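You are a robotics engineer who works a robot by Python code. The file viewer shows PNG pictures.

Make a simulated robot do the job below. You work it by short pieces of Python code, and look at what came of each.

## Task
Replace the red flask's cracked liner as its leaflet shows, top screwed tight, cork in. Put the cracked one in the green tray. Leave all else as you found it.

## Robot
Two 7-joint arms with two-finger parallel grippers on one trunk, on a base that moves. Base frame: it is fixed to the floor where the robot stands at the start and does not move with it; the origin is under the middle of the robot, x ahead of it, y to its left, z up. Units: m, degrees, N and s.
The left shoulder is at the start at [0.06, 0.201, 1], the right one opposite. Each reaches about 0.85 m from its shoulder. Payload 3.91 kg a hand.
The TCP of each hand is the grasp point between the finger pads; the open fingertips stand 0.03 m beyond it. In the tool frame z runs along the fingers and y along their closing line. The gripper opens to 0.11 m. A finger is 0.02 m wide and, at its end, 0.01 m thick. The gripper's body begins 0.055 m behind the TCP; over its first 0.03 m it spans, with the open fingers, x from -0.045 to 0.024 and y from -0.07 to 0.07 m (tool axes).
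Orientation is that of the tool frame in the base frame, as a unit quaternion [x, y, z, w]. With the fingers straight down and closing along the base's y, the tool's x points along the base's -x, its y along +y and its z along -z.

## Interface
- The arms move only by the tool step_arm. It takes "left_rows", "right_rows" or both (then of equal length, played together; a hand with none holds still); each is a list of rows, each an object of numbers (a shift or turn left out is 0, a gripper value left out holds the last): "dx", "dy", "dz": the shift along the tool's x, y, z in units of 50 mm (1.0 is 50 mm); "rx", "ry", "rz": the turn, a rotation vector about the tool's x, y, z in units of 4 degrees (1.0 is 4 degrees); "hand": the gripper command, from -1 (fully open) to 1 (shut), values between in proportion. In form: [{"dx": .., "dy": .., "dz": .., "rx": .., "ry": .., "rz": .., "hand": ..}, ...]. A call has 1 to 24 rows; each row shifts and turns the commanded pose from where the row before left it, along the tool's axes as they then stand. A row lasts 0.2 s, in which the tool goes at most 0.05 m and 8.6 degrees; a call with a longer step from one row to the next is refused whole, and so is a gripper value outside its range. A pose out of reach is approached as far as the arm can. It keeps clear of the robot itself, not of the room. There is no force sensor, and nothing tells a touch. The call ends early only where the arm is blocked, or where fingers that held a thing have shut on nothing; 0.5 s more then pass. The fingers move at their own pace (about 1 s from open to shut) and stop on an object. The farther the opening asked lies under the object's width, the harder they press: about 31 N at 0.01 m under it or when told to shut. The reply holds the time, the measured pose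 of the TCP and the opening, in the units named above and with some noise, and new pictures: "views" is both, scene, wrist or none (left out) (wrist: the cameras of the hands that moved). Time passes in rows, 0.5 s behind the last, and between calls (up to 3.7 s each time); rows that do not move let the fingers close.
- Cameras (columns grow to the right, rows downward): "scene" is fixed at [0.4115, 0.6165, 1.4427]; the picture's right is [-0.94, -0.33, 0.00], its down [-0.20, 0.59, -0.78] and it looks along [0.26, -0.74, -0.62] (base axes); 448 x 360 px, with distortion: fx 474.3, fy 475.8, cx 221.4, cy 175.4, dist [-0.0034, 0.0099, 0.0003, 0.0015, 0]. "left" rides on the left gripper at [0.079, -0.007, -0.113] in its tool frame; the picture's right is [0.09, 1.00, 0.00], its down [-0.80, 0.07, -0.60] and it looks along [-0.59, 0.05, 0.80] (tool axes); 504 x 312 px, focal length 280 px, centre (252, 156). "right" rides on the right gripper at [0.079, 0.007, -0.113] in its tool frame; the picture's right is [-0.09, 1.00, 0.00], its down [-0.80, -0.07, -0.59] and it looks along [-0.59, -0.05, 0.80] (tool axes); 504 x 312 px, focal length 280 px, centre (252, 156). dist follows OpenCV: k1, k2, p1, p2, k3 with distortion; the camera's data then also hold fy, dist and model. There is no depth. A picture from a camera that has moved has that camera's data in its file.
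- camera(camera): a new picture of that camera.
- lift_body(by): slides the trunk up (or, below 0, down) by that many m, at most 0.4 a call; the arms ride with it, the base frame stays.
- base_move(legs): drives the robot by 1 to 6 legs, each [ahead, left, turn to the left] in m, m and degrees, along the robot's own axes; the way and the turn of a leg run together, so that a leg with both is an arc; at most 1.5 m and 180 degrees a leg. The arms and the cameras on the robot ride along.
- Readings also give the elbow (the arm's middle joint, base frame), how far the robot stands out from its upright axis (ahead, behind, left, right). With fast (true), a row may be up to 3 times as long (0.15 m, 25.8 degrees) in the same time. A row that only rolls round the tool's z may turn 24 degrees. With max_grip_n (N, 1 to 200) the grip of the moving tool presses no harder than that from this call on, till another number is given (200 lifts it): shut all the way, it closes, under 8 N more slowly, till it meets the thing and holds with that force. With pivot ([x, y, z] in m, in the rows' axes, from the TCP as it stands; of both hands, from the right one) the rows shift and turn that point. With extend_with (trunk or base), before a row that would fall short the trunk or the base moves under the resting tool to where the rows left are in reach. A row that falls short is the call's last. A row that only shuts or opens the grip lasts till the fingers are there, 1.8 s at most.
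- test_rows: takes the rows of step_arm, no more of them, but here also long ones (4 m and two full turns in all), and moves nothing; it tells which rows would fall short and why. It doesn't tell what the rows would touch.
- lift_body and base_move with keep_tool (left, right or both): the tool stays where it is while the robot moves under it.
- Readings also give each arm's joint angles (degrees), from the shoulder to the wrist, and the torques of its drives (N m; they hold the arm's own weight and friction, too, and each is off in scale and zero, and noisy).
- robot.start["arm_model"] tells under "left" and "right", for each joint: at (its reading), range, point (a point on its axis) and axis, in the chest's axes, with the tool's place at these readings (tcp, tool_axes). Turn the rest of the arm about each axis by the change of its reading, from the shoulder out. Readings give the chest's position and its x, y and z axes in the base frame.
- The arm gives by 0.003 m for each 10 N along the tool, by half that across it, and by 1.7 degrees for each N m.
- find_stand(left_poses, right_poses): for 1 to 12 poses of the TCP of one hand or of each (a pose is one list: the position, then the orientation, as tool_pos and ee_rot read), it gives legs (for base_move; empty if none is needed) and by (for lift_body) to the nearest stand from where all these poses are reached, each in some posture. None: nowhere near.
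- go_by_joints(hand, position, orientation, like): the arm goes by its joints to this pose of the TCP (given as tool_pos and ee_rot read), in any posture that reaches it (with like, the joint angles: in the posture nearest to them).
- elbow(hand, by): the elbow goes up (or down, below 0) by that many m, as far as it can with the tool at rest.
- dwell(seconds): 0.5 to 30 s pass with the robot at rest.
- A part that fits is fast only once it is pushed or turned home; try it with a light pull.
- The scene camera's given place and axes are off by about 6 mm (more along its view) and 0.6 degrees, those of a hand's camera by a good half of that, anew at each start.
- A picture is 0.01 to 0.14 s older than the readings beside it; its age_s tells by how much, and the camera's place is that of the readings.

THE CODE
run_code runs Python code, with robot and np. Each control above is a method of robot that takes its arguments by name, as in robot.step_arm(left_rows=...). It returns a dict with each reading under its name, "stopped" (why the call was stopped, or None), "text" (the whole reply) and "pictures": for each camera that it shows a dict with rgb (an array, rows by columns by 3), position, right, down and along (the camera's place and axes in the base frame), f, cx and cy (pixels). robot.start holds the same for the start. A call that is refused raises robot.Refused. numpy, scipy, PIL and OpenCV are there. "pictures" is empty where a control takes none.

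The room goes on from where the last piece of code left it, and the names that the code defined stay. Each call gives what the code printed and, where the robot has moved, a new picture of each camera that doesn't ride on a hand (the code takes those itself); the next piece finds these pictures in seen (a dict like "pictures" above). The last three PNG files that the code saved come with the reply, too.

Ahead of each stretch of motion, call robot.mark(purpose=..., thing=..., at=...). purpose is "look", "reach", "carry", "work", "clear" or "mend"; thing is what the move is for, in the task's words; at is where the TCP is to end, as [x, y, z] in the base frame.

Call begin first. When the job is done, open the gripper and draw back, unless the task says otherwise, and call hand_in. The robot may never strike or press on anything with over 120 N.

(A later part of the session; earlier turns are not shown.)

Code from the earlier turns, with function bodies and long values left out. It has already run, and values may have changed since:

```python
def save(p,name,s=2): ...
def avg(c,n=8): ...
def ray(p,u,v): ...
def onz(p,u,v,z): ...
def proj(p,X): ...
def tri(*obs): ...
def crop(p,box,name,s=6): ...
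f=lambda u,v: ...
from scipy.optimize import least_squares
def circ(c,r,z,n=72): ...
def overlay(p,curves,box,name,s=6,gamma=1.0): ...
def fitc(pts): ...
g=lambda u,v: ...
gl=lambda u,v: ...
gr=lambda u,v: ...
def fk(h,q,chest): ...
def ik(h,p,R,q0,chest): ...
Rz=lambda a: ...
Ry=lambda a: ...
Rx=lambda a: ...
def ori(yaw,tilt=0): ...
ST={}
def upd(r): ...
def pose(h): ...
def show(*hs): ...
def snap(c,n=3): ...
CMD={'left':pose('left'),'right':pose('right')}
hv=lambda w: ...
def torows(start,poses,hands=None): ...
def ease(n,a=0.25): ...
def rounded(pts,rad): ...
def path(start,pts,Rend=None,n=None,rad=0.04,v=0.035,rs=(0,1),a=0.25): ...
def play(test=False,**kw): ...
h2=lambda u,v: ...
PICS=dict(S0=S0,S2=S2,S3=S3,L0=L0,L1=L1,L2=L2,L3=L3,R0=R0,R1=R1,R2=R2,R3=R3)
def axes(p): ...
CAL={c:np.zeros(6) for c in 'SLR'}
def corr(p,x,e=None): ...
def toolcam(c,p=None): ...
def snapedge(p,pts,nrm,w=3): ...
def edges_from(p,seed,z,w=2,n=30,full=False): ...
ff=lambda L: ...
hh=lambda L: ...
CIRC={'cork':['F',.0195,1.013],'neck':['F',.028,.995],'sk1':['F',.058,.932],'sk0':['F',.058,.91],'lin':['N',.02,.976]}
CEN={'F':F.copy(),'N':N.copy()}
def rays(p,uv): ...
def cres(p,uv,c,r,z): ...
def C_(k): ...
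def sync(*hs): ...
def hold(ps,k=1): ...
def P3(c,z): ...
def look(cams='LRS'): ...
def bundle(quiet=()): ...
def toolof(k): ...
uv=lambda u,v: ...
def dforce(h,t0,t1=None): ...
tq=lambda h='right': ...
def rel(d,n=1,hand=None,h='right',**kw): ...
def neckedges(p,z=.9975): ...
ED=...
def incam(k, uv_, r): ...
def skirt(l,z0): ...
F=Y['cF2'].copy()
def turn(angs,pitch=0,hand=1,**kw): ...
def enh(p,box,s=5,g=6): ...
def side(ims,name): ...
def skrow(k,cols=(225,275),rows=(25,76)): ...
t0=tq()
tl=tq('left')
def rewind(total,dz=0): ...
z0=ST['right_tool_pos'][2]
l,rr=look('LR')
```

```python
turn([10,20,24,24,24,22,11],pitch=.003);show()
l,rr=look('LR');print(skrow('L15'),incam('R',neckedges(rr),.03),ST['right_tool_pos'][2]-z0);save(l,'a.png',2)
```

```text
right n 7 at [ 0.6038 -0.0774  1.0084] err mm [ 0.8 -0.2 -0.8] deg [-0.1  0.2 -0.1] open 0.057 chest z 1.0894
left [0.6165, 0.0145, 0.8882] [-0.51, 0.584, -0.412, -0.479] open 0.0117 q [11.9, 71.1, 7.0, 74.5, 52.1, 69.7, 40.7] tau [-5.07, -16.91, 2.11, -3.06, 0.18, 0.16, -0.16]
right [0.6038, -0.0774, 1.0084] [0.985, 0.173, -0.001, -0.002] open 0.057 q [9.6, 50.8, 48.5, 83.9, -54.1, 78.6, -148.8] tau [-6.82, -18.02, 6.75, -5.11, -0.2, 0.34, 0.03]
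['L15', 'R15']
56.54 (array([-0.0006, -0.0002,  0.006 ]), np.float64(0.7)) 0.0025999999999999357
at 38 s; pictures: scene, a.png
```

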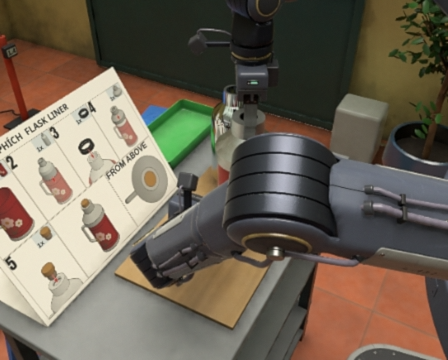

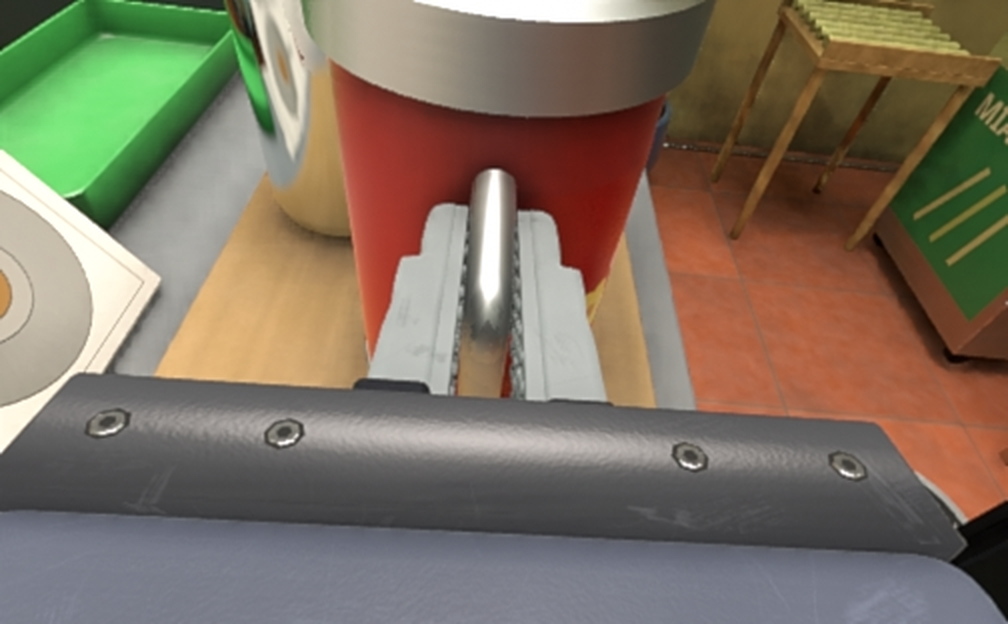

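```python
rewind(-300,-.002)
l,rr=look('LR');print(skrow('L16'),incam('R',neckedges(rr),.03))
play(right=([CMD['right']],1));tg0=tq();z0=ST['right_tool_pos'][2]
turn([10,20,24,24,24,24,24,20,10],pitch=.003+.002*2);show()
l,rr=look('LR');print(skrow('L17'),incam('R',neckedges(rr),.03),ST['right_tool_pos'][2]-z0);save(l,'a.png',2)
```

```text
right n 17 at [ 0.604  -0.0763  1.0099] err mm [1.  0.9 2.7] deg [-0.1  0.3 -0.3] open 0.0763 chest z 1.0894
['L16', 'R16']
56.58 (array([-0.0006, -0.0006,  0.0065]), np.float64(0.23))
right n 1 at [ 0.6035 -0.0762  1.0099] err mm [0.5 1.  2.7] deg [-0.   0.4 -0.2] open 0.0571 chest z 1.0894
right n 9 at [ 0.605  -0.0772  1.0104] err mm [ 2.   0.  -0.3] deg [-0.7 -0.2 -0.2] open 0.0571 chest z 1.0895
left [0.6165, 0.0145, 0.8883] [-0.509, 0.585, -0.411, -0.478] open 0.0117 q [11.8, 71.0, 7.0, 74.5, 52.0, 69.7, 40.8] tau [-4.78, -16.68, 1.96, -3.04, 0.17, 0.23, -0.19]
right [0.605, -0.0772, 1.0104] [-0.641, 0.767, -0.004, -0.001] open 0.0571 q [-2.4, 43.9, 27.4, 84.0, -40.1, 70.2, -36.7] tau [-4.72, -16.47, 4.45, -5.78, -0.11, 0.24, -0.05]
['L17', 'R17']
53.58 (array([-0.0006, -0.0001,  0.0063]), np.float64(1.2)) 0.0004999999999999449
at 46 s; pictures: scene, a.png
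```

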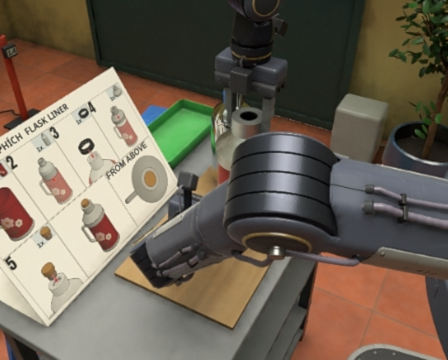

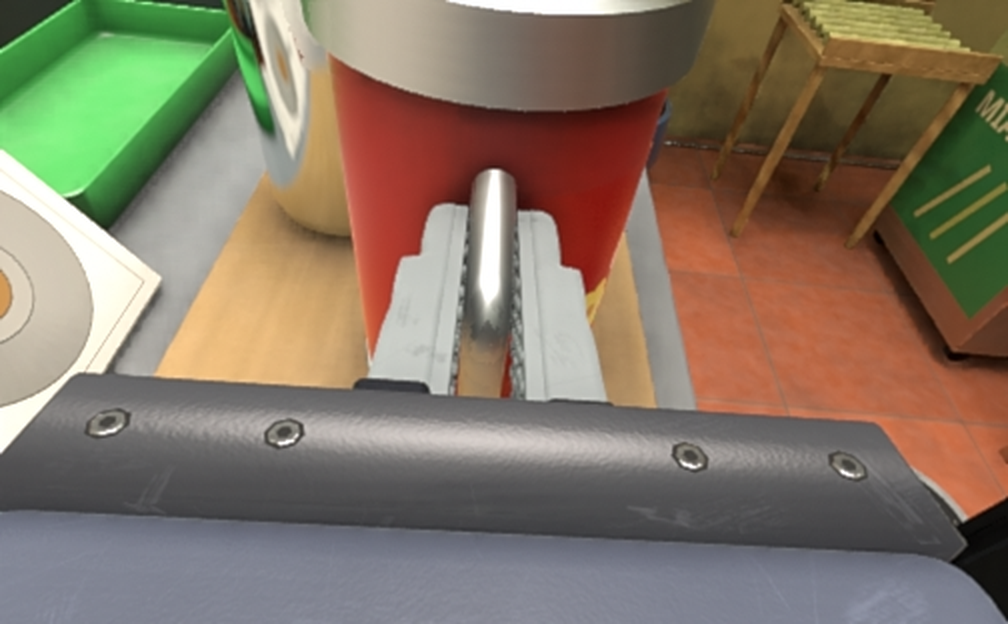

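```python
turn([10,20,24,24,24,18,8],pitch=.003+.003);show()
l,rr=look('LR');print(skrow('L18'),incam('R',neckedges(rr),.03),ST['right_tool_pos'][2]-z0);save(l,'a.png',2);save(rr,'b.png',2)
```

```text
right n 7 at [ 0.6039 -0.0776  1.0139] err mm [ 0.9 -0.4  1.1] deg [ 0.1  0.1 -0.1] open 0.0571 chest z 1.0896
left [0.6164, 0.0145, 0.8882] [-0.509, 0.586, -0.412, -0.478] open 0.0117 q [11.9, 71.1, 7.0, 74.4, 52.0, 69.8, 40.7] tau [-5.15, -16.8, 2.1, -3.24, 0.22, 0.26, -0.08]
right [0.6039, -0.0776, 1.0139] [0.971, 0.241, 0.0, -0.004] open 0.0571 q [10.5, 51.1, 50.5, 83.6, -54.9, 79.9, -156.5] tau [-6.18, -15.67, 5.26, -3.66, -0.19, 0.3, 0.01]
['L18', 'R18']
46.24 (array([-0.0007, -0.0001,  0.0066]), np.float64(0.75)) 0.0040000000000000036
at 47 s; pictures: scene, a.png, b.png
```

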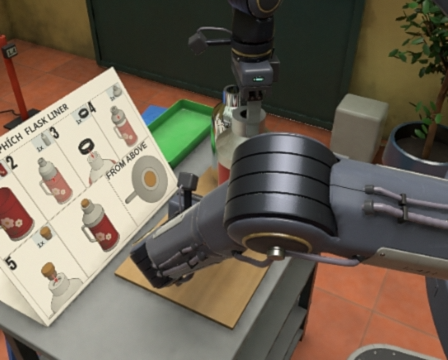

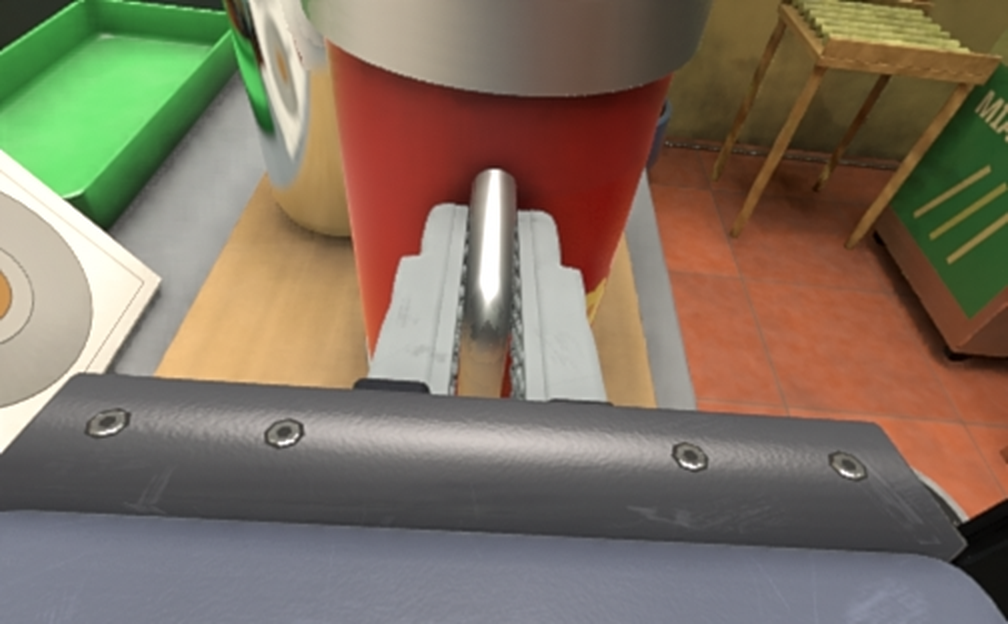

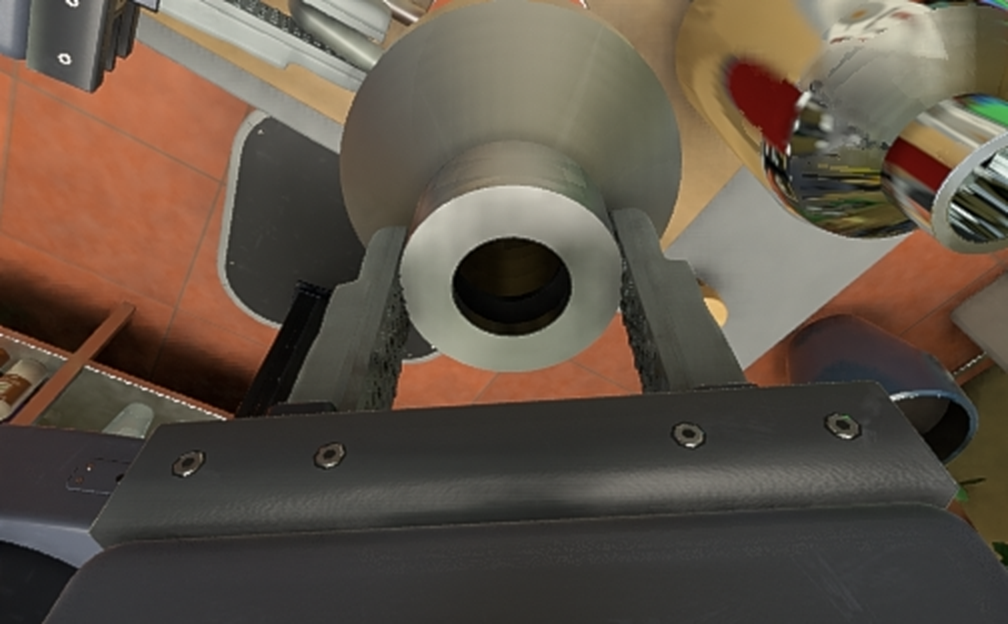

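```python
TP=uv(.70,-.232);TOPfree=pose('right');TOPfreecmd=CMD['right']
robot.mark(purpose='carry',thing="flask's top",at=list(P3(TP,.831)))
p,R=CMD['right']
pr=[(p+[0,0,d],R@Rz(a)) for d,a in [(.003,0),(.009,0),(.018,0),(.032,2),(.05,7),(.07,14),(.083,22),(.088,28)]]
play(right=(pr,1));show()
l,rr,s=look();save(l,'a.png',2);save(rr,'b.png',2);crop(s,(190,40,310,170),'c.png',7)
```

```text
right n 8 at [ 0.6038 -0.0762  1.1034] err mm [0.8 1.  2.6] deg [-0.1  0.2  0.2] open 0.0571 chest z 1.0894
left [0.6165, 0.0146, 0.8882] [-0.509, 0.586, -0.412, -0.478] open 0.0117 q [11.9, 71.1, 7.0, 74.3, 52.0, 69.8, 40.7] tau [-5.19, -16.62, 2.31, -3.26, 0.3, 0.24, -0.14]
right [0.6038, -0.0762, 1.1034] [1.0, 0.002, -0.002, -0.002] open 0.0571 q [4.9, 44.3, 49.5, 75.1, -47.2, 89.5, -133.8] tau [-5.52, -14.39, 5.24, -4.36, -0.02, 0.01, 0.05]
['L19', 'R19', 'S19']
at 50 s; pictures: scene, a.png, b.png, c.png
```

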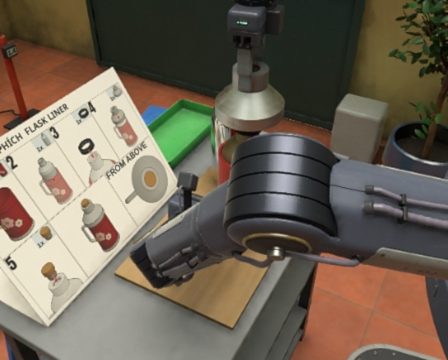

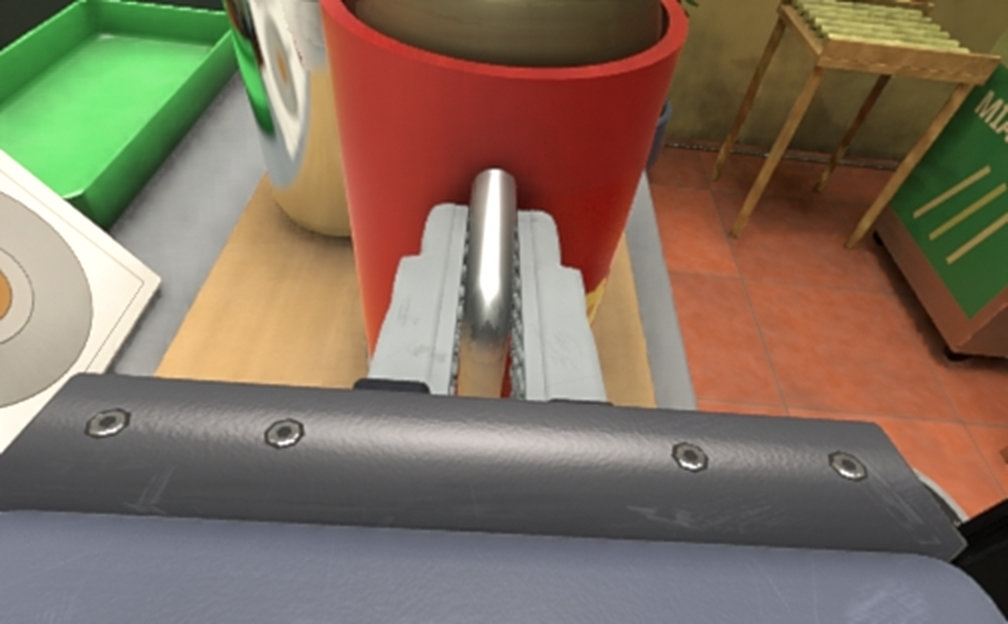

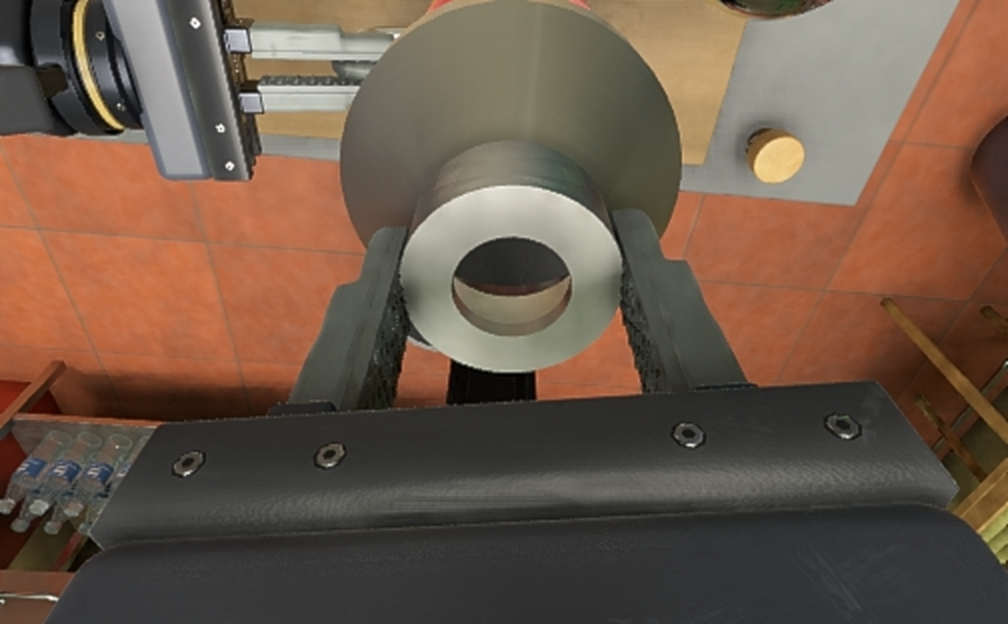

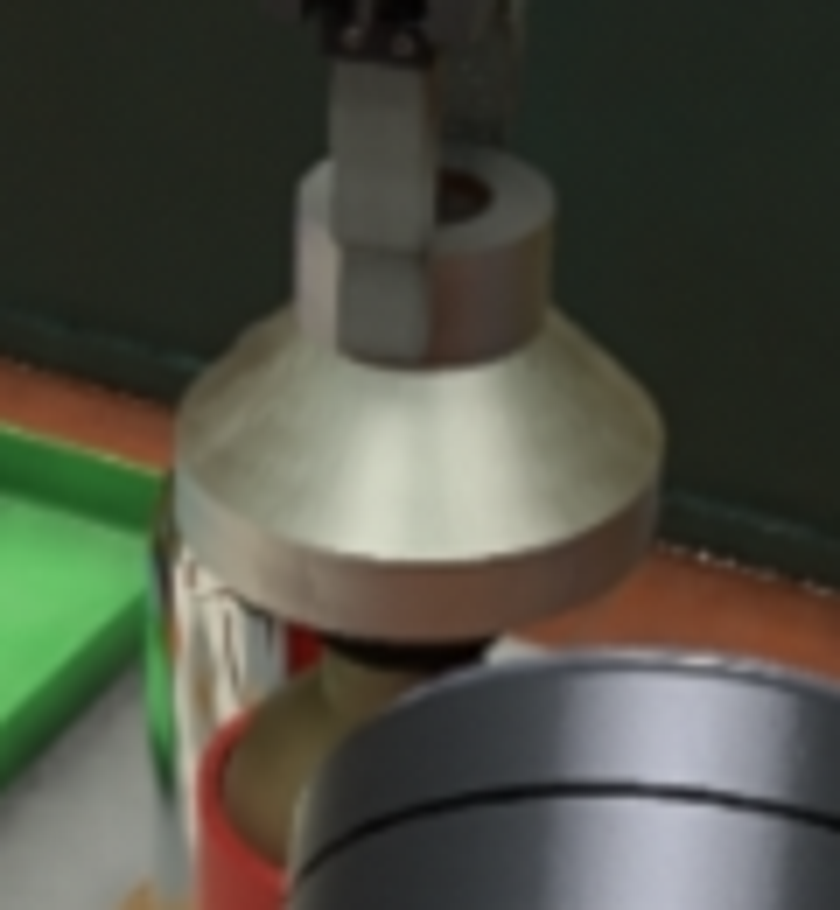

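```python
pr=path(CMD['right'],[P3(TP,1.10),P3(TP,.836)],ori(80),rad=.06,v=.045,a=.25,rs=(0,.75))
pr+=[(P3(TP,.832),ori(80))]
print(len(pr),play(test=True,right=(pr,1))['text'])
play(right=(pr,1));show('right')
t0=tq();rel([0,0,.8292-ST['right_tool_pos'][2]],2);print(dforce('right',t0))
l,rr,s=look();save(rr,'b.png',2);crop(s,(190,60,310,170),'c.png',8)
```

```text
22 every row is in reach
right n 22 at [ 0.6529 -0.3433  0.8332] err mm [-0.4 -0.9  1.2] deg [-0.4  0.3  0. ] open 0.0571 chest z 1.0894
right [0.6529, -0.3433, 0.8332] [-0.643, 0.766, -0.001, -0.004] open 0.0571 q [29.0, 57.0, 22.3, 73.2, -48.1, 56.0, -68.0] tau [-6.34, -18.46, 4.25, -3.77, 0.07, 0.11, 0.09]
right n 2 at [ 0.6539 -0.3427  0.8307] err mm [ 0.6 -0.3  2.7] deg [-0.4  0.1  0. ] open 0.0571 chest z 1.0895
[-1.01  0.03  6.01  0.02  0.22 -0.01]
['L20', 'R20', 'S20']
at 56 s; pictures: scene, b.png, c.png
```

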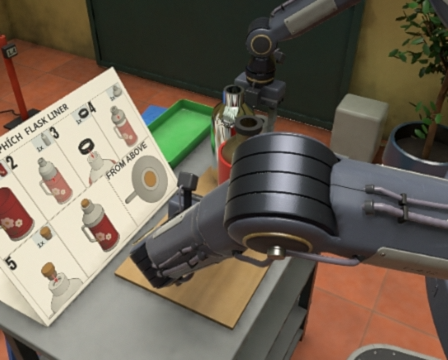

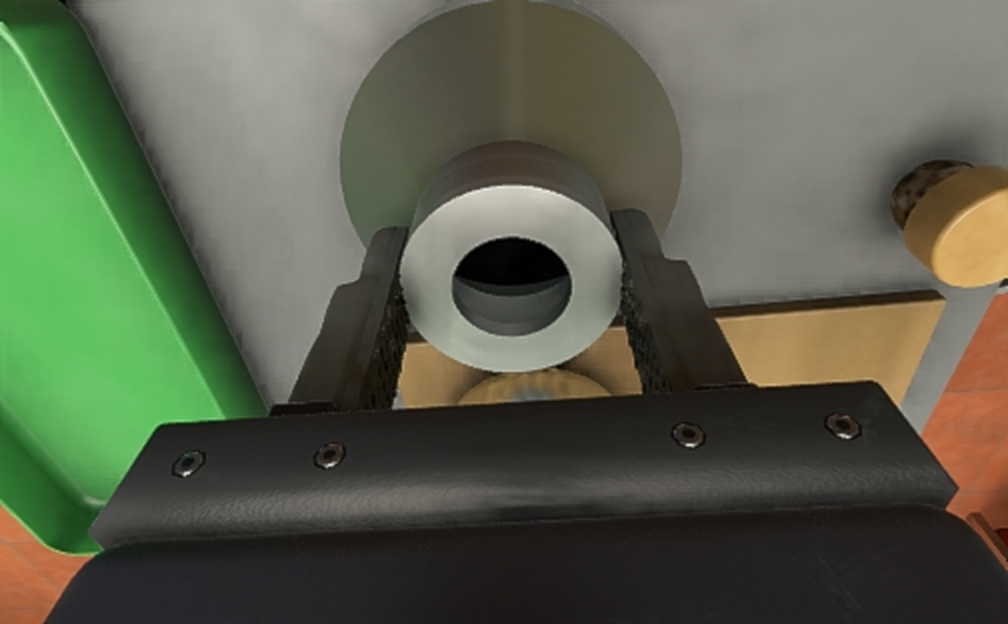

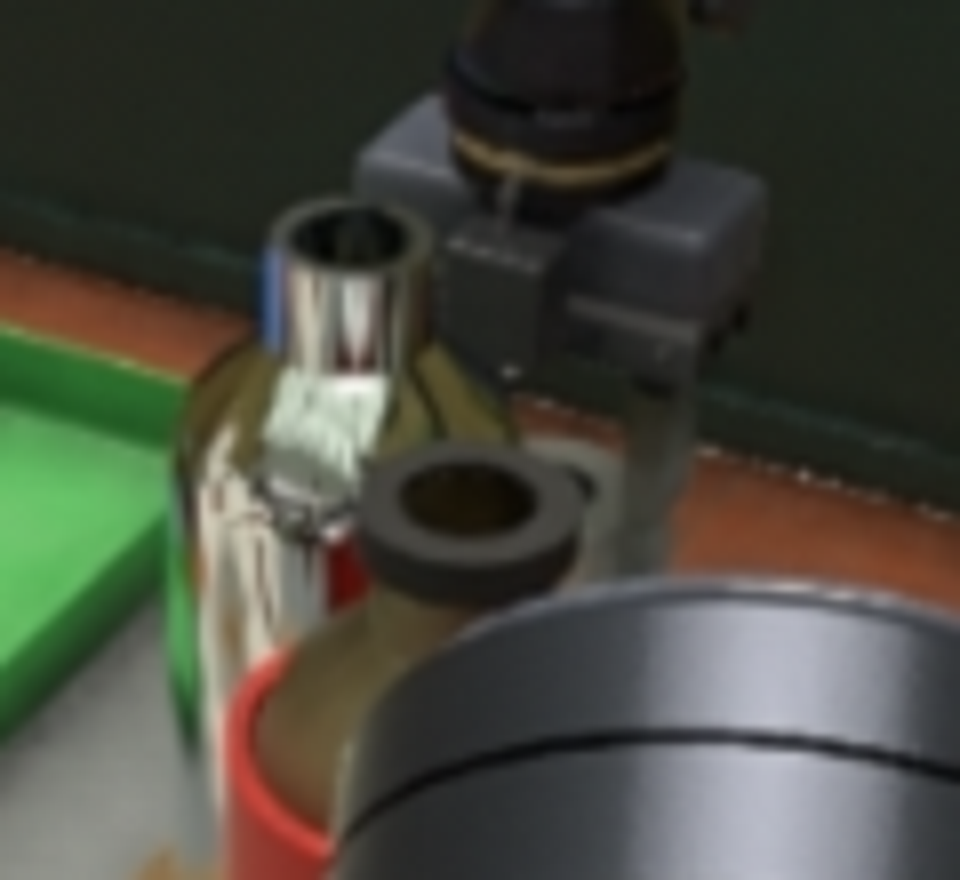

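```python
TPpose=pose('right');TPcmd=CMD['right']
g8=lambda u,v:((u+.5)/8-.5+190,(v+.5)/8-.5+60)
o,d=ray(s,*g8(470,500));print('ring top',o+d*((F-o[:2])@d[:2])/(d[:2]@d[:2]))
robot.mark(purpose='clear',thing="flask's top",at=list(P3(TP,.9)))
play(right=([(CMD['right'][0]+[0,0,.0015],CMD['right'][1])]*3,hv(.085)))
robot.mark(purpose='reach',thing="sealing ring",at=list(P3(F,1.03)))
pr=path(CMD['right'],[P3(TP,1.065),P3(F,1.065),P3(F,1.03)],ori(-10),rad=.07,v=.045,rs=(.3,.95),a=.15)
print(len(pr),play(test=True,right=(pr,hv(.08)))['text'])
play(right=(pr,hv(.08)));show('right')
l,rr,s=look();save(rr,'b.png',3);crop(s,(190,60,310,170),'c.png',8)
```

```text
ring top [ 0.60342022 -0.07622728  0.9916327 ]
right n 3 at [ 0.6536 -0.3425  0.8306] err mm [ 0.3 -0.1  1.1] deg [-0.2  0.1  0. ] open 0.0852 chest z 1.0894
20 every row is in reach
right n 20 at [ 0.6034 -0.0736  1.0312] err mm [0.1 2.7 1.2] deg [-0.2  0.2  0. ] open 0.0803 chest z 1.0906
right [0.6034, -0.0736, 1.0312] [0.087, 0.996, -0.002, -0.002] open 0.0803 q [-11.0, 40.7, 15.2, 82.0, -30.2, 70.1, 46.8] tau [-4.94, -14.11, 3.36, -4.83, 0.03, -0.04, 0.05]
['L21', 'R21', 'S21']
at 61 s; pictures: scene, b.png, c.png
```

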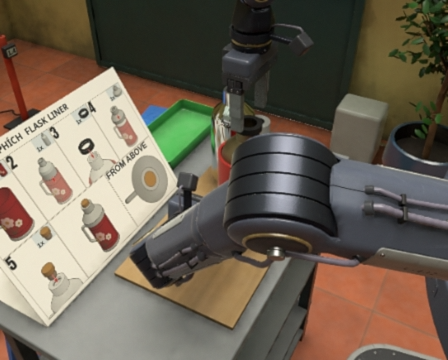

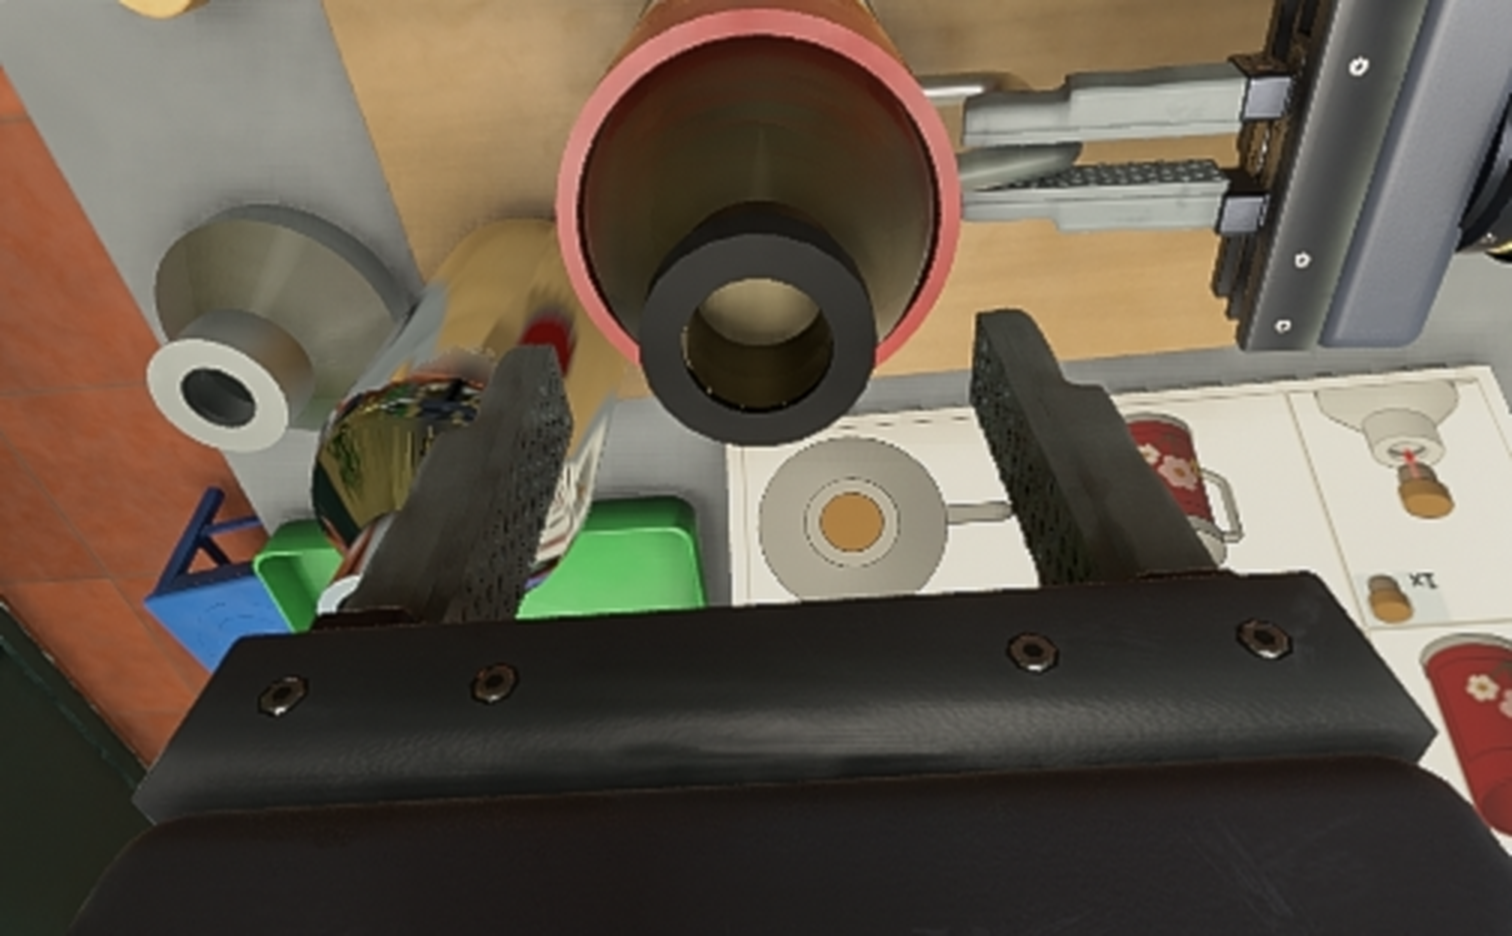

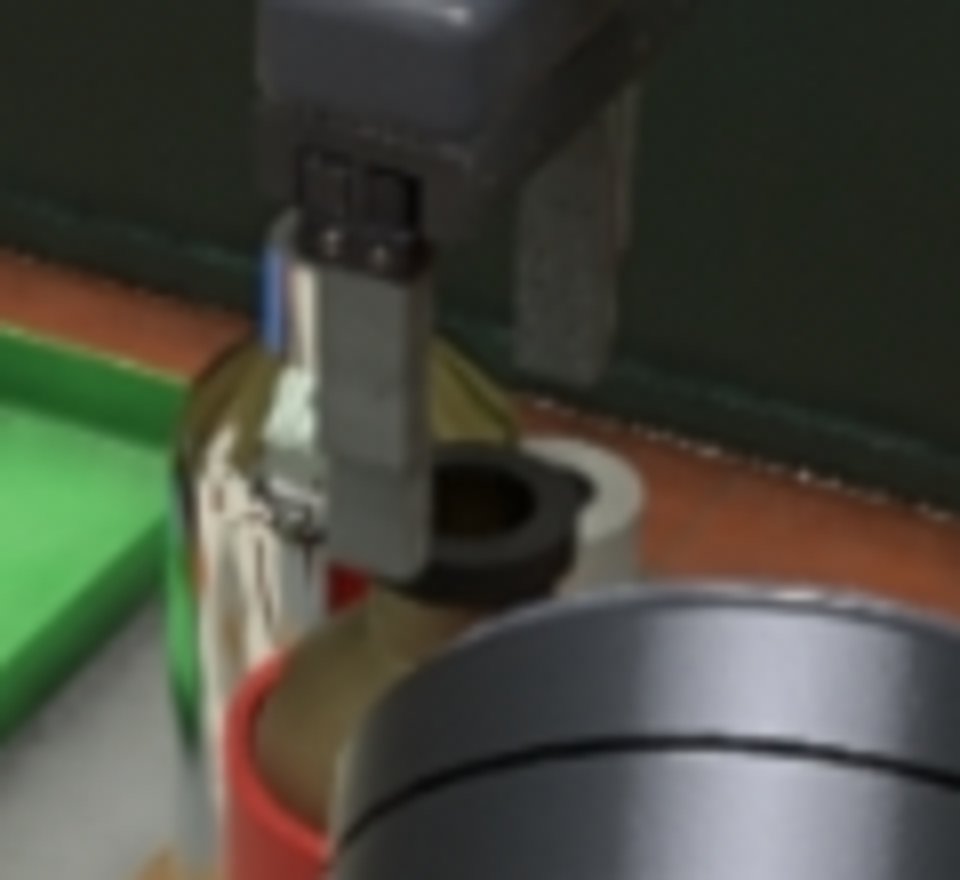

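```python
s20=C_('S20');l21=C_('L21');r21=C_('R21')
CIRC.update(ring=['O',.0255,.991],ringh=['O',.016,.991],rimo=['F3',.0555,.931],rimi=['F3',.05,.931]);CEN.update(O=F.copy(),F3=F.copy())
ED+=[('R21','ring',edges_from(r21,ff([(642,345),(655,395),(700,435),(760,446),(820,430),(860,395),(876,350)]),.991)),
('R21','ringh',edges_from(r21,ff([(700,300),(725,284),(758,278),(795,286),(818,303)]),.991,n=12)),
('R21','rimo',edges_from(r21,ff([(630,362),(575,290),(557,210),(575,130),(615,70)]),.931,n=20)),
('R21','rimo',edges_from(r21,ff([(910,75),(945,130),(961,210),(940,295),(885,360)]),.931,n=20)),
('R21','rimi',edges_from(r21,ff([(630,332),(580,210),(620,100),(760,34),(890,90),(940,210),(895,325)]),.931,n=30)),
('L21','rimi',edges_from(l21,hh([(370,25),(430,52),(500,65),(560,67),(620,60),(660,42)]),.931)),
('S20','lin',edges_from(s20,[g8(*q) for q in[(268,232),(300,205),(350,196),(405,206),(434,238)]],.975,n=15))]
Y=bundle(('eR21',))
O=Y['cO'];zr=Y['rring'][1];rg=Y['rring'][0]
cur=[circ(O,rg,zr),circ(O,rg,zr-.011),circ(O,Y['rringh'][0],zr),circ(Y['cF3'],*Y['rrimo']),circ(Y['cN'],*Y['rlin']),circ(Y['cN'],.0212,.943),circ(Y['cN'],.046,.912)]
overlay(C_('S20'),cur,(200,75,280,165),'a.png',11,.6);overlay(C_('R21'),cur,(170,0,340,160),'b.png',6,.6)
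```

```text
R3 cork 30 0.65
S2 cork 30 0.61
L2 sk0 30 0.7
R2 sk0 30 0.82
S0 lin 15 0.72
R4 neck 29 0.67
S20 lin 15 0.74
calS [-0.0024 -0.0023 -0.0018 -0.0032  0.0003  0.0011] [0.0024 0.0024 0.0031 0.0027 0.0026 0.0022]
calL [ 0.0048 -0.0002  0.0027  0.0053  0.0028  0.003 ] [0.0003 0.0006 0.001  0.0024 0.0019 0.0014]
calR [-0.0033 -0.0026 -0.0073 -0.0081  0.0033 -0.0016] [0.0003 0.0006 0.001  0.002  0.0017 0.0015]
eR21 [-0.0002  0.0001 -0.      0.0006  0.0002  0.    ] [0.0007 0.0008 0.0008 0.002  0.0019 0.002 ]
cF [ 0.6034 -0.0767] [0.0005 0.0005]
cN [ 0.6745 -0.2099] [0.001  0.0011]
cF2 [ 0.6032 -0.0762] [0.0005 0.0005]
cO [ 0.5805 -0.0706] [0.0008 0.0008]
cF3 [ 0.6042 -0.0769] [0.0008 0.0009]
rcork [0.0196 1.015 ] [0.0001 0.0008]
rneck [0.03   0.9978] [0.0001 0.0008]
rsk1 [0.0599 0.9358] [0.0002 0.0007]
rsk0 [0.0604 0.914 ] [0.0003 0.0007]
rlin [0.0213 0.9747] [0.0002 0.0014]
rhole [0.016  0.9978] [0.0001 0.0008]
rring [0.0181 1.0364] [0.0003 0.0008]
rringh [0.0111 1.0354] [0.0008 0.0011]
rrimo [0.0549 0.9267] [0.0004 0.0013]
rrimi [0.0494 0.9266] [0.0003 0.001 ]
at 61 s; pictures: a.png, b.png
```

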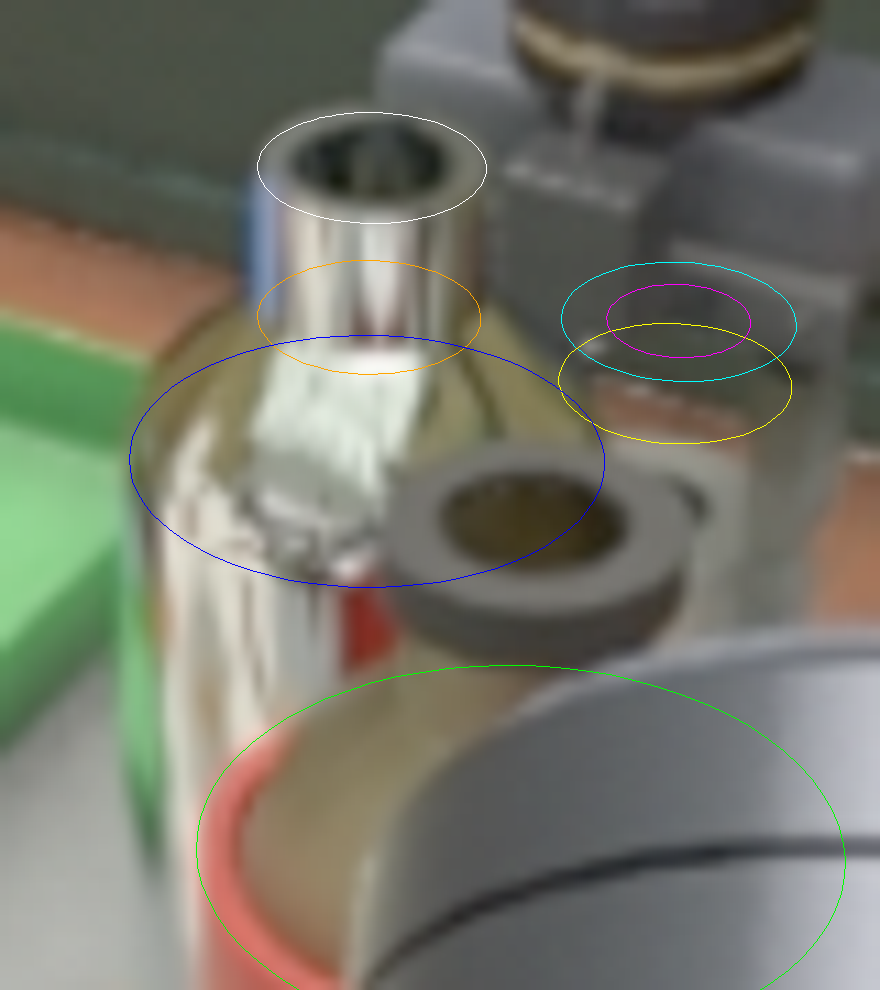

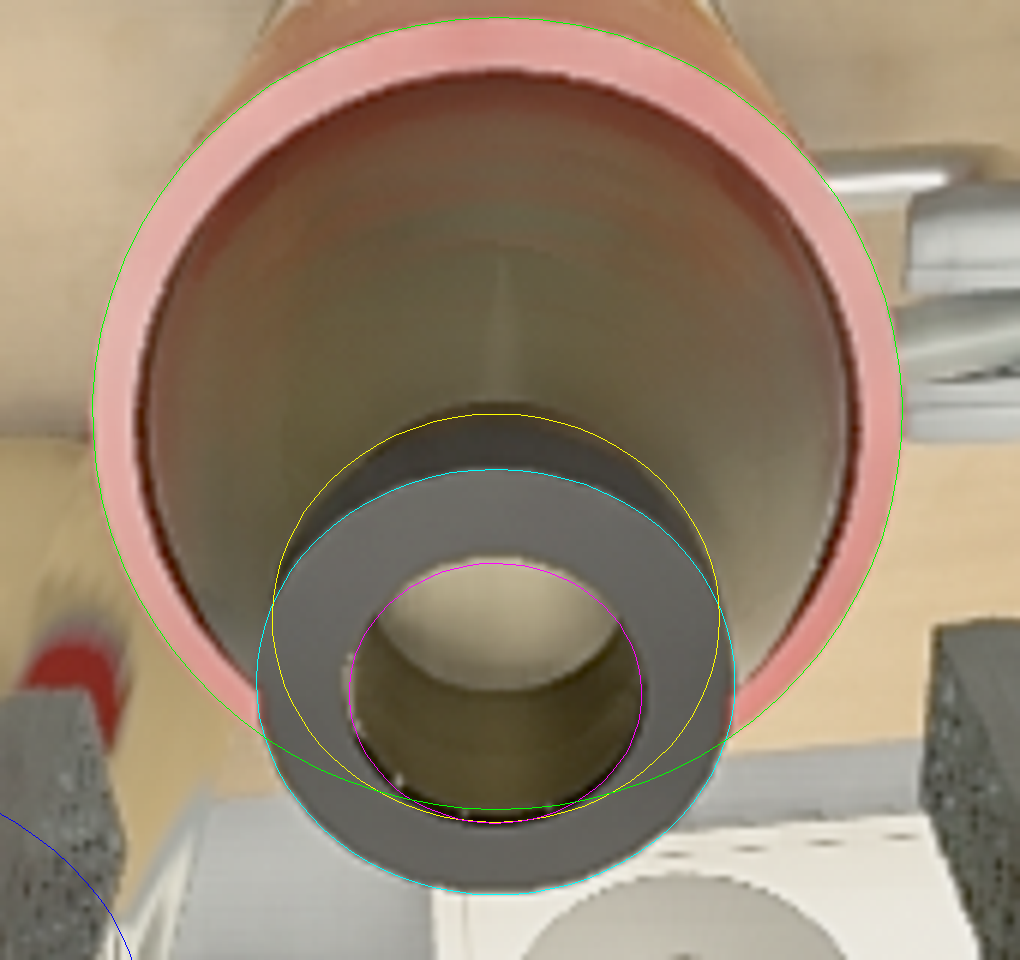

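```python
g11=lambda u,v:((u+.5)/11-.5+200,(v+.5)/11-.5+75)
ED+=[('S20','ringh',np.array([g11(*q) for q in[(438,519),(465,482),(530,468),(600,483),(629,521),(605,558),(535,575),(468,558)]])),
('S20','ring',np.array([g11(*q) for q in[(386,530),(420,582),(480,606),(540,612),(610,600),(670,565),(530,438),(460,447),(600,445)]]))]
for k in('cO','rring','rringh'):Y.pop(k)
Y=bundle(('eR21',))
O=Y['cO'];zr=Y['rring'][1];rg=Y['rring'][0]
cur=[circ(O,rg,zr),circ(O,rg,zr-.012),circ(O,Y['rringh'][0],zr),circ(Y['cF3'],*Y['rrimo']),circ(Y['cN'],*Y['rlin']),circ(Y['cN'],.0212,.947),circ(Y['cN'],.047,.918)]
overlay(C_('S20'),cur,(200,75,280,165),'a.png',11,.6);overlay(C_('R21'),cur,(170,0,340,160),'b.png',6,.6)
```

```text
R3 cork 30 0.65
S2 cork 30 0.61
L2 sk0 30 0.7
R2 sk0 30 0.82
S0 lin 15 0.72
R4 neck 29 0.67
S20 lin 15 0.74
calS [-0.0024 -0.0025 -0.0019 -0.0035  0.0003  0.0011] [0.0023 0.0024 0.0031 0.0027 0.0026 0.0022]
calL [ 0.0048 -0.0002  0.0027  0.0052  0.0028  0.0029] [0.0003 0.0006 0.001  0.0024 0.0019 0.0014]
calR [-0.0033 -0.0026 -0.0073 -0.008   0.0033 -0.0016] [0.0003 0.0006 0.001  0.002  0.0017 0.0015]
eR21 [-0.0002  0.0001 -0.0001  0.0006  0.0003  0.    ] [0.0006 0.0008 0.0007 0.002  0.0019 0.002 ]
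cF [ 0.6034 -0.0767] [0.0005 0.0005]
cN [ 0.6746 -0.21  ] [0.001  0.0011]
cF2 [ 0.6032 -0.0762] [0.0005 0.0005]
cO [ 0.6041 -0.077 ] [0.0008 0.0009]
cF3 [ 0.6041 -0.0769] [0.0007 0.0009]
rcork [0.0196 1.015 ] [0.0001 0.0008]
rneck [0.03   0.9978] [0.0001 0.0008]
rsk1 [0.0599 0.9358] [0.0002 0.0007]
rsk0 [0.0604 0.914 ] [0.0003 0.0007]
rlin [0.0213 0.9746] [0.0002 0.0014]
rhole [0.016  0.9978] [0.0001 0.0008]
rring [0.0254 0.9914] [0.0003 0.0012]
rringh [0.0159 0.9914] [0.0004 0.0013]
rrimo [0.0549 0.9266] [0.0004 0.0013]
rrimi [0.0494 0.9266] [0.0003 0.001 ]
at 61 s; pictures: a.png, b.png
```

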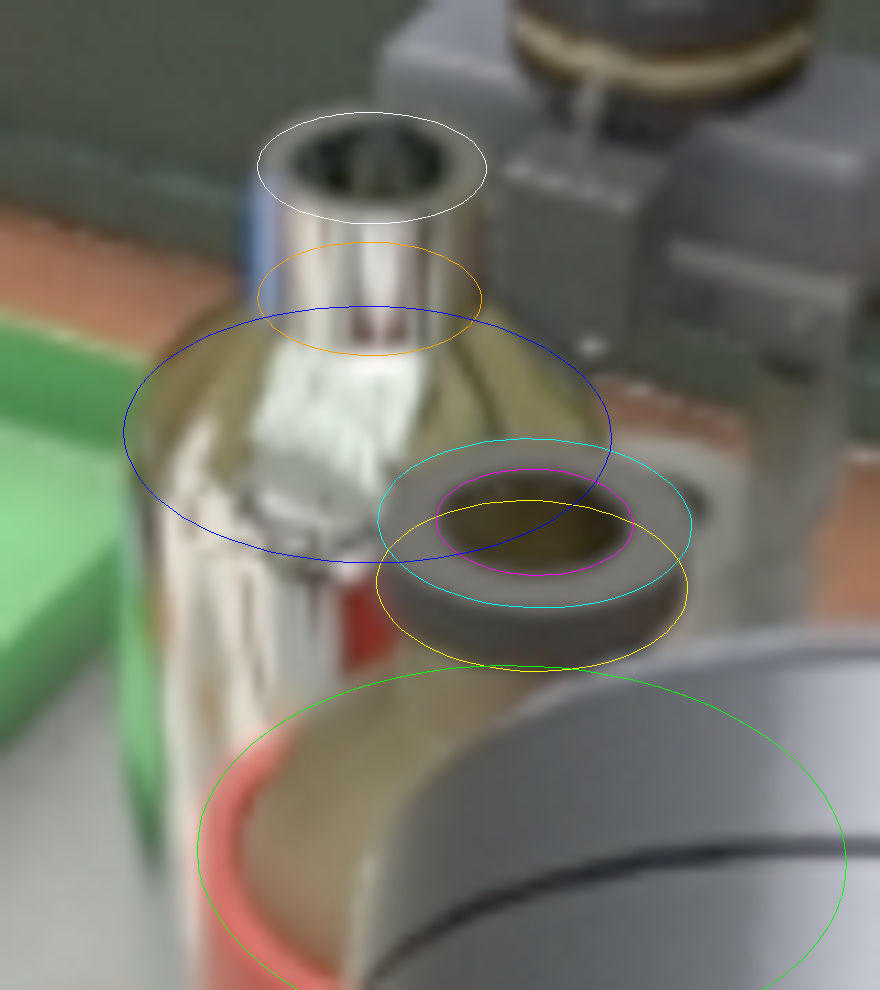

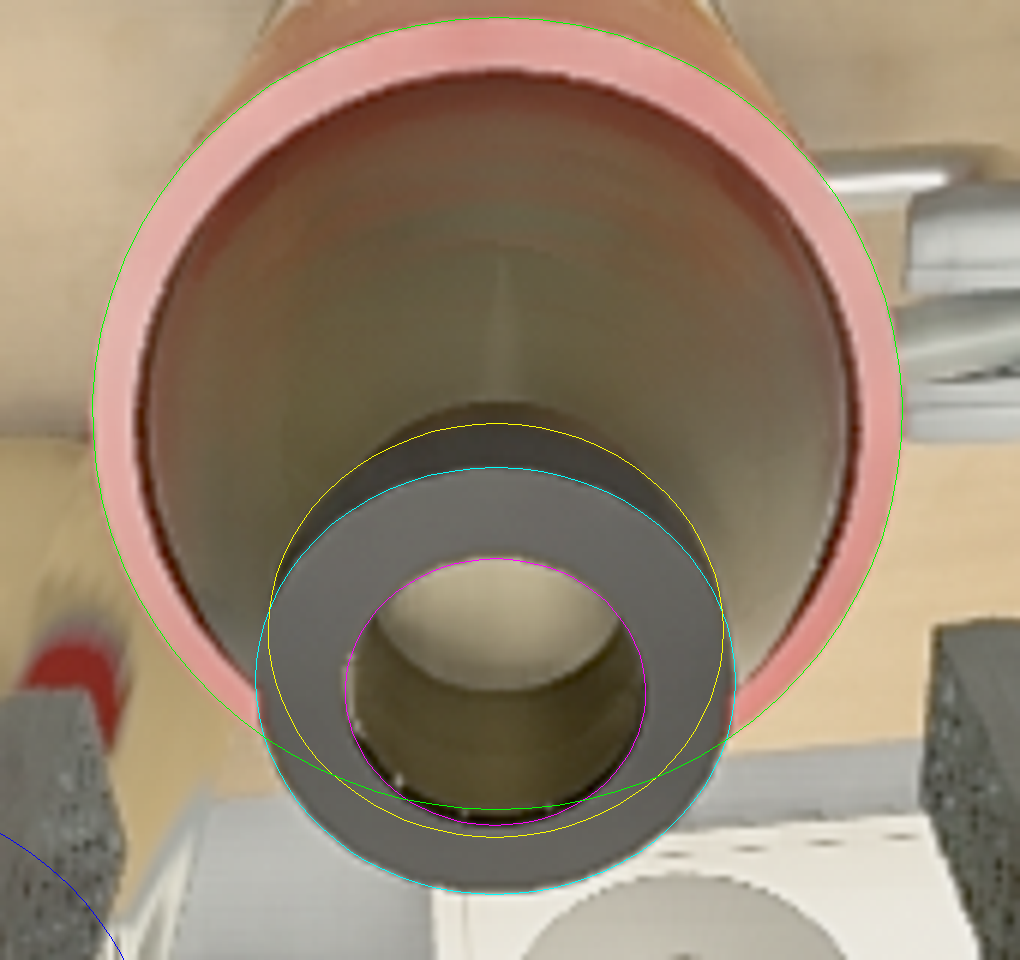

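```python
def goto(p,R=None,n=None,hand=None,h='right',**kw):
    # p is the wanted measured position; the present offset between command and reading is kept
    off=CMD[h][0]-pose(h)[0]
    return play(**{h:(path(CMD[h],[np.array(p)+off],R,n=n,a=.4),hand)},**kw)
def circedges(tc,c,r,z,t,w=3):
    t=np.radians(t);P_=lambda t:proj(tc,np.stack([c[0]+r*np.cos(t),c[1]+r*np.sin(t),0*t+z],1))
    a=P_(t);tg=P_(t+.001)-a;tg/=np.linalg.norm(tg,axis=1)[:,None];return snapedge(tc,a,tg[:,::-1]*[1,-1],w)
def TC(k): return corr(toolcam(k[0],PICS[k]),CAL[k[0]])
def fitcirc(cam,x0,r,t=np.arange(0,360,6),fixz=False,ws=(5,3,2),gam=1):
    x=np.array(x0,float);cam=dict(cam);cam['rgb']=255*(cam['rgb']/255.)**gam
    for w in ws:
        e=circedges(cam,x[:2],r,x[2],t,w)
        o=least_squares(lambda a:cres(cam,e,a[:2],r,x0[2] if fixz else a[2]),x,loss='cauchy',f_scale=.4,x_scale=.001);x=o.x
        if fixz:x[2]=x0[2]
    return x.round(4),len(e),np.median(np.abs(o.fun)).round(2)
F=np.array([.6038,-.0768])
robot.mark(purpose='reach',thing="sealing ring",at=list(P3(F,1.0105)))
goto(P3(F,1.0105),n=3,hand=hv(.07))
rr,=look('R');print(fitcirc(TC('R22'),[0,0,.019],.0253,gam=.6))
```

```text
right n 3 at [ 0.6031 -0.0789  1.0096] err mm [-0.6  0.6  0.3] deg [-0.2  0.2  0. ] open 0.0701 chest z 1.0907
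['R22']
(array([-0.0004,  0.0019,  0.019 ]), 60, np.float64(0.11))
at 62 s; pictures: scene
```

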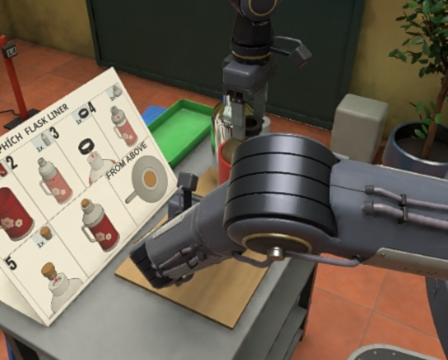

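```python
robot.mark(purpose='work',thing="sealing ring",at=list(P3(F,1.045)))
p,R=CMD['right'];p=p+R@[0,.001,-.0003]
play(right=([(p,R)]*2,[hv(.065),1]),max_grip_n=20);t0=tq();RINGgrip=pose('right');RINGcmd=CMD['right']
rr,=look('R');print(fitcirc(TC('R23'),[0,0,.019],.0253,gam=.6))
pr=[(p+[0,0,d],R) for d in(.002,.005,.009,.014,.02,.027,.032)]
play(right=(pr,1));print(dforce('right',t0))
l,rr,s=look();print(fitcirc(TC('R24'),[0,0,.019],.0253,gam=.6));save(l,'a.png',2);save(rr,'b.png',2);crop(s,(190,60,310,170),'c.png',8)
```

```text
right n 2 at [ 0.6056 -0.0766  1.0116] err mm [1.8 1.9 2. ] deg [-0.1  0.1  0. ] open 0.0503 chest z 1.0907
['R23']
(array([0.0007, 0.    , 0.0203]), 60, np.float64(0.18))
right n 7 at [ 0.6049 -0.0759  1.0432] err mm [1.1 2.6 1.6] deg [-0.1  0.1  0. ] open 0.0503 chest z 1.0907
[ 0.27  0.78 -0.85 -0.25  0.34  0.01]
['L24', 'R24', 'S24']
(array([ 0.0007, -0.    ,  0.0203]), 60, np.float64(0.18))
at 66 s; pictures: scene, a.png, b.png, c.png
```

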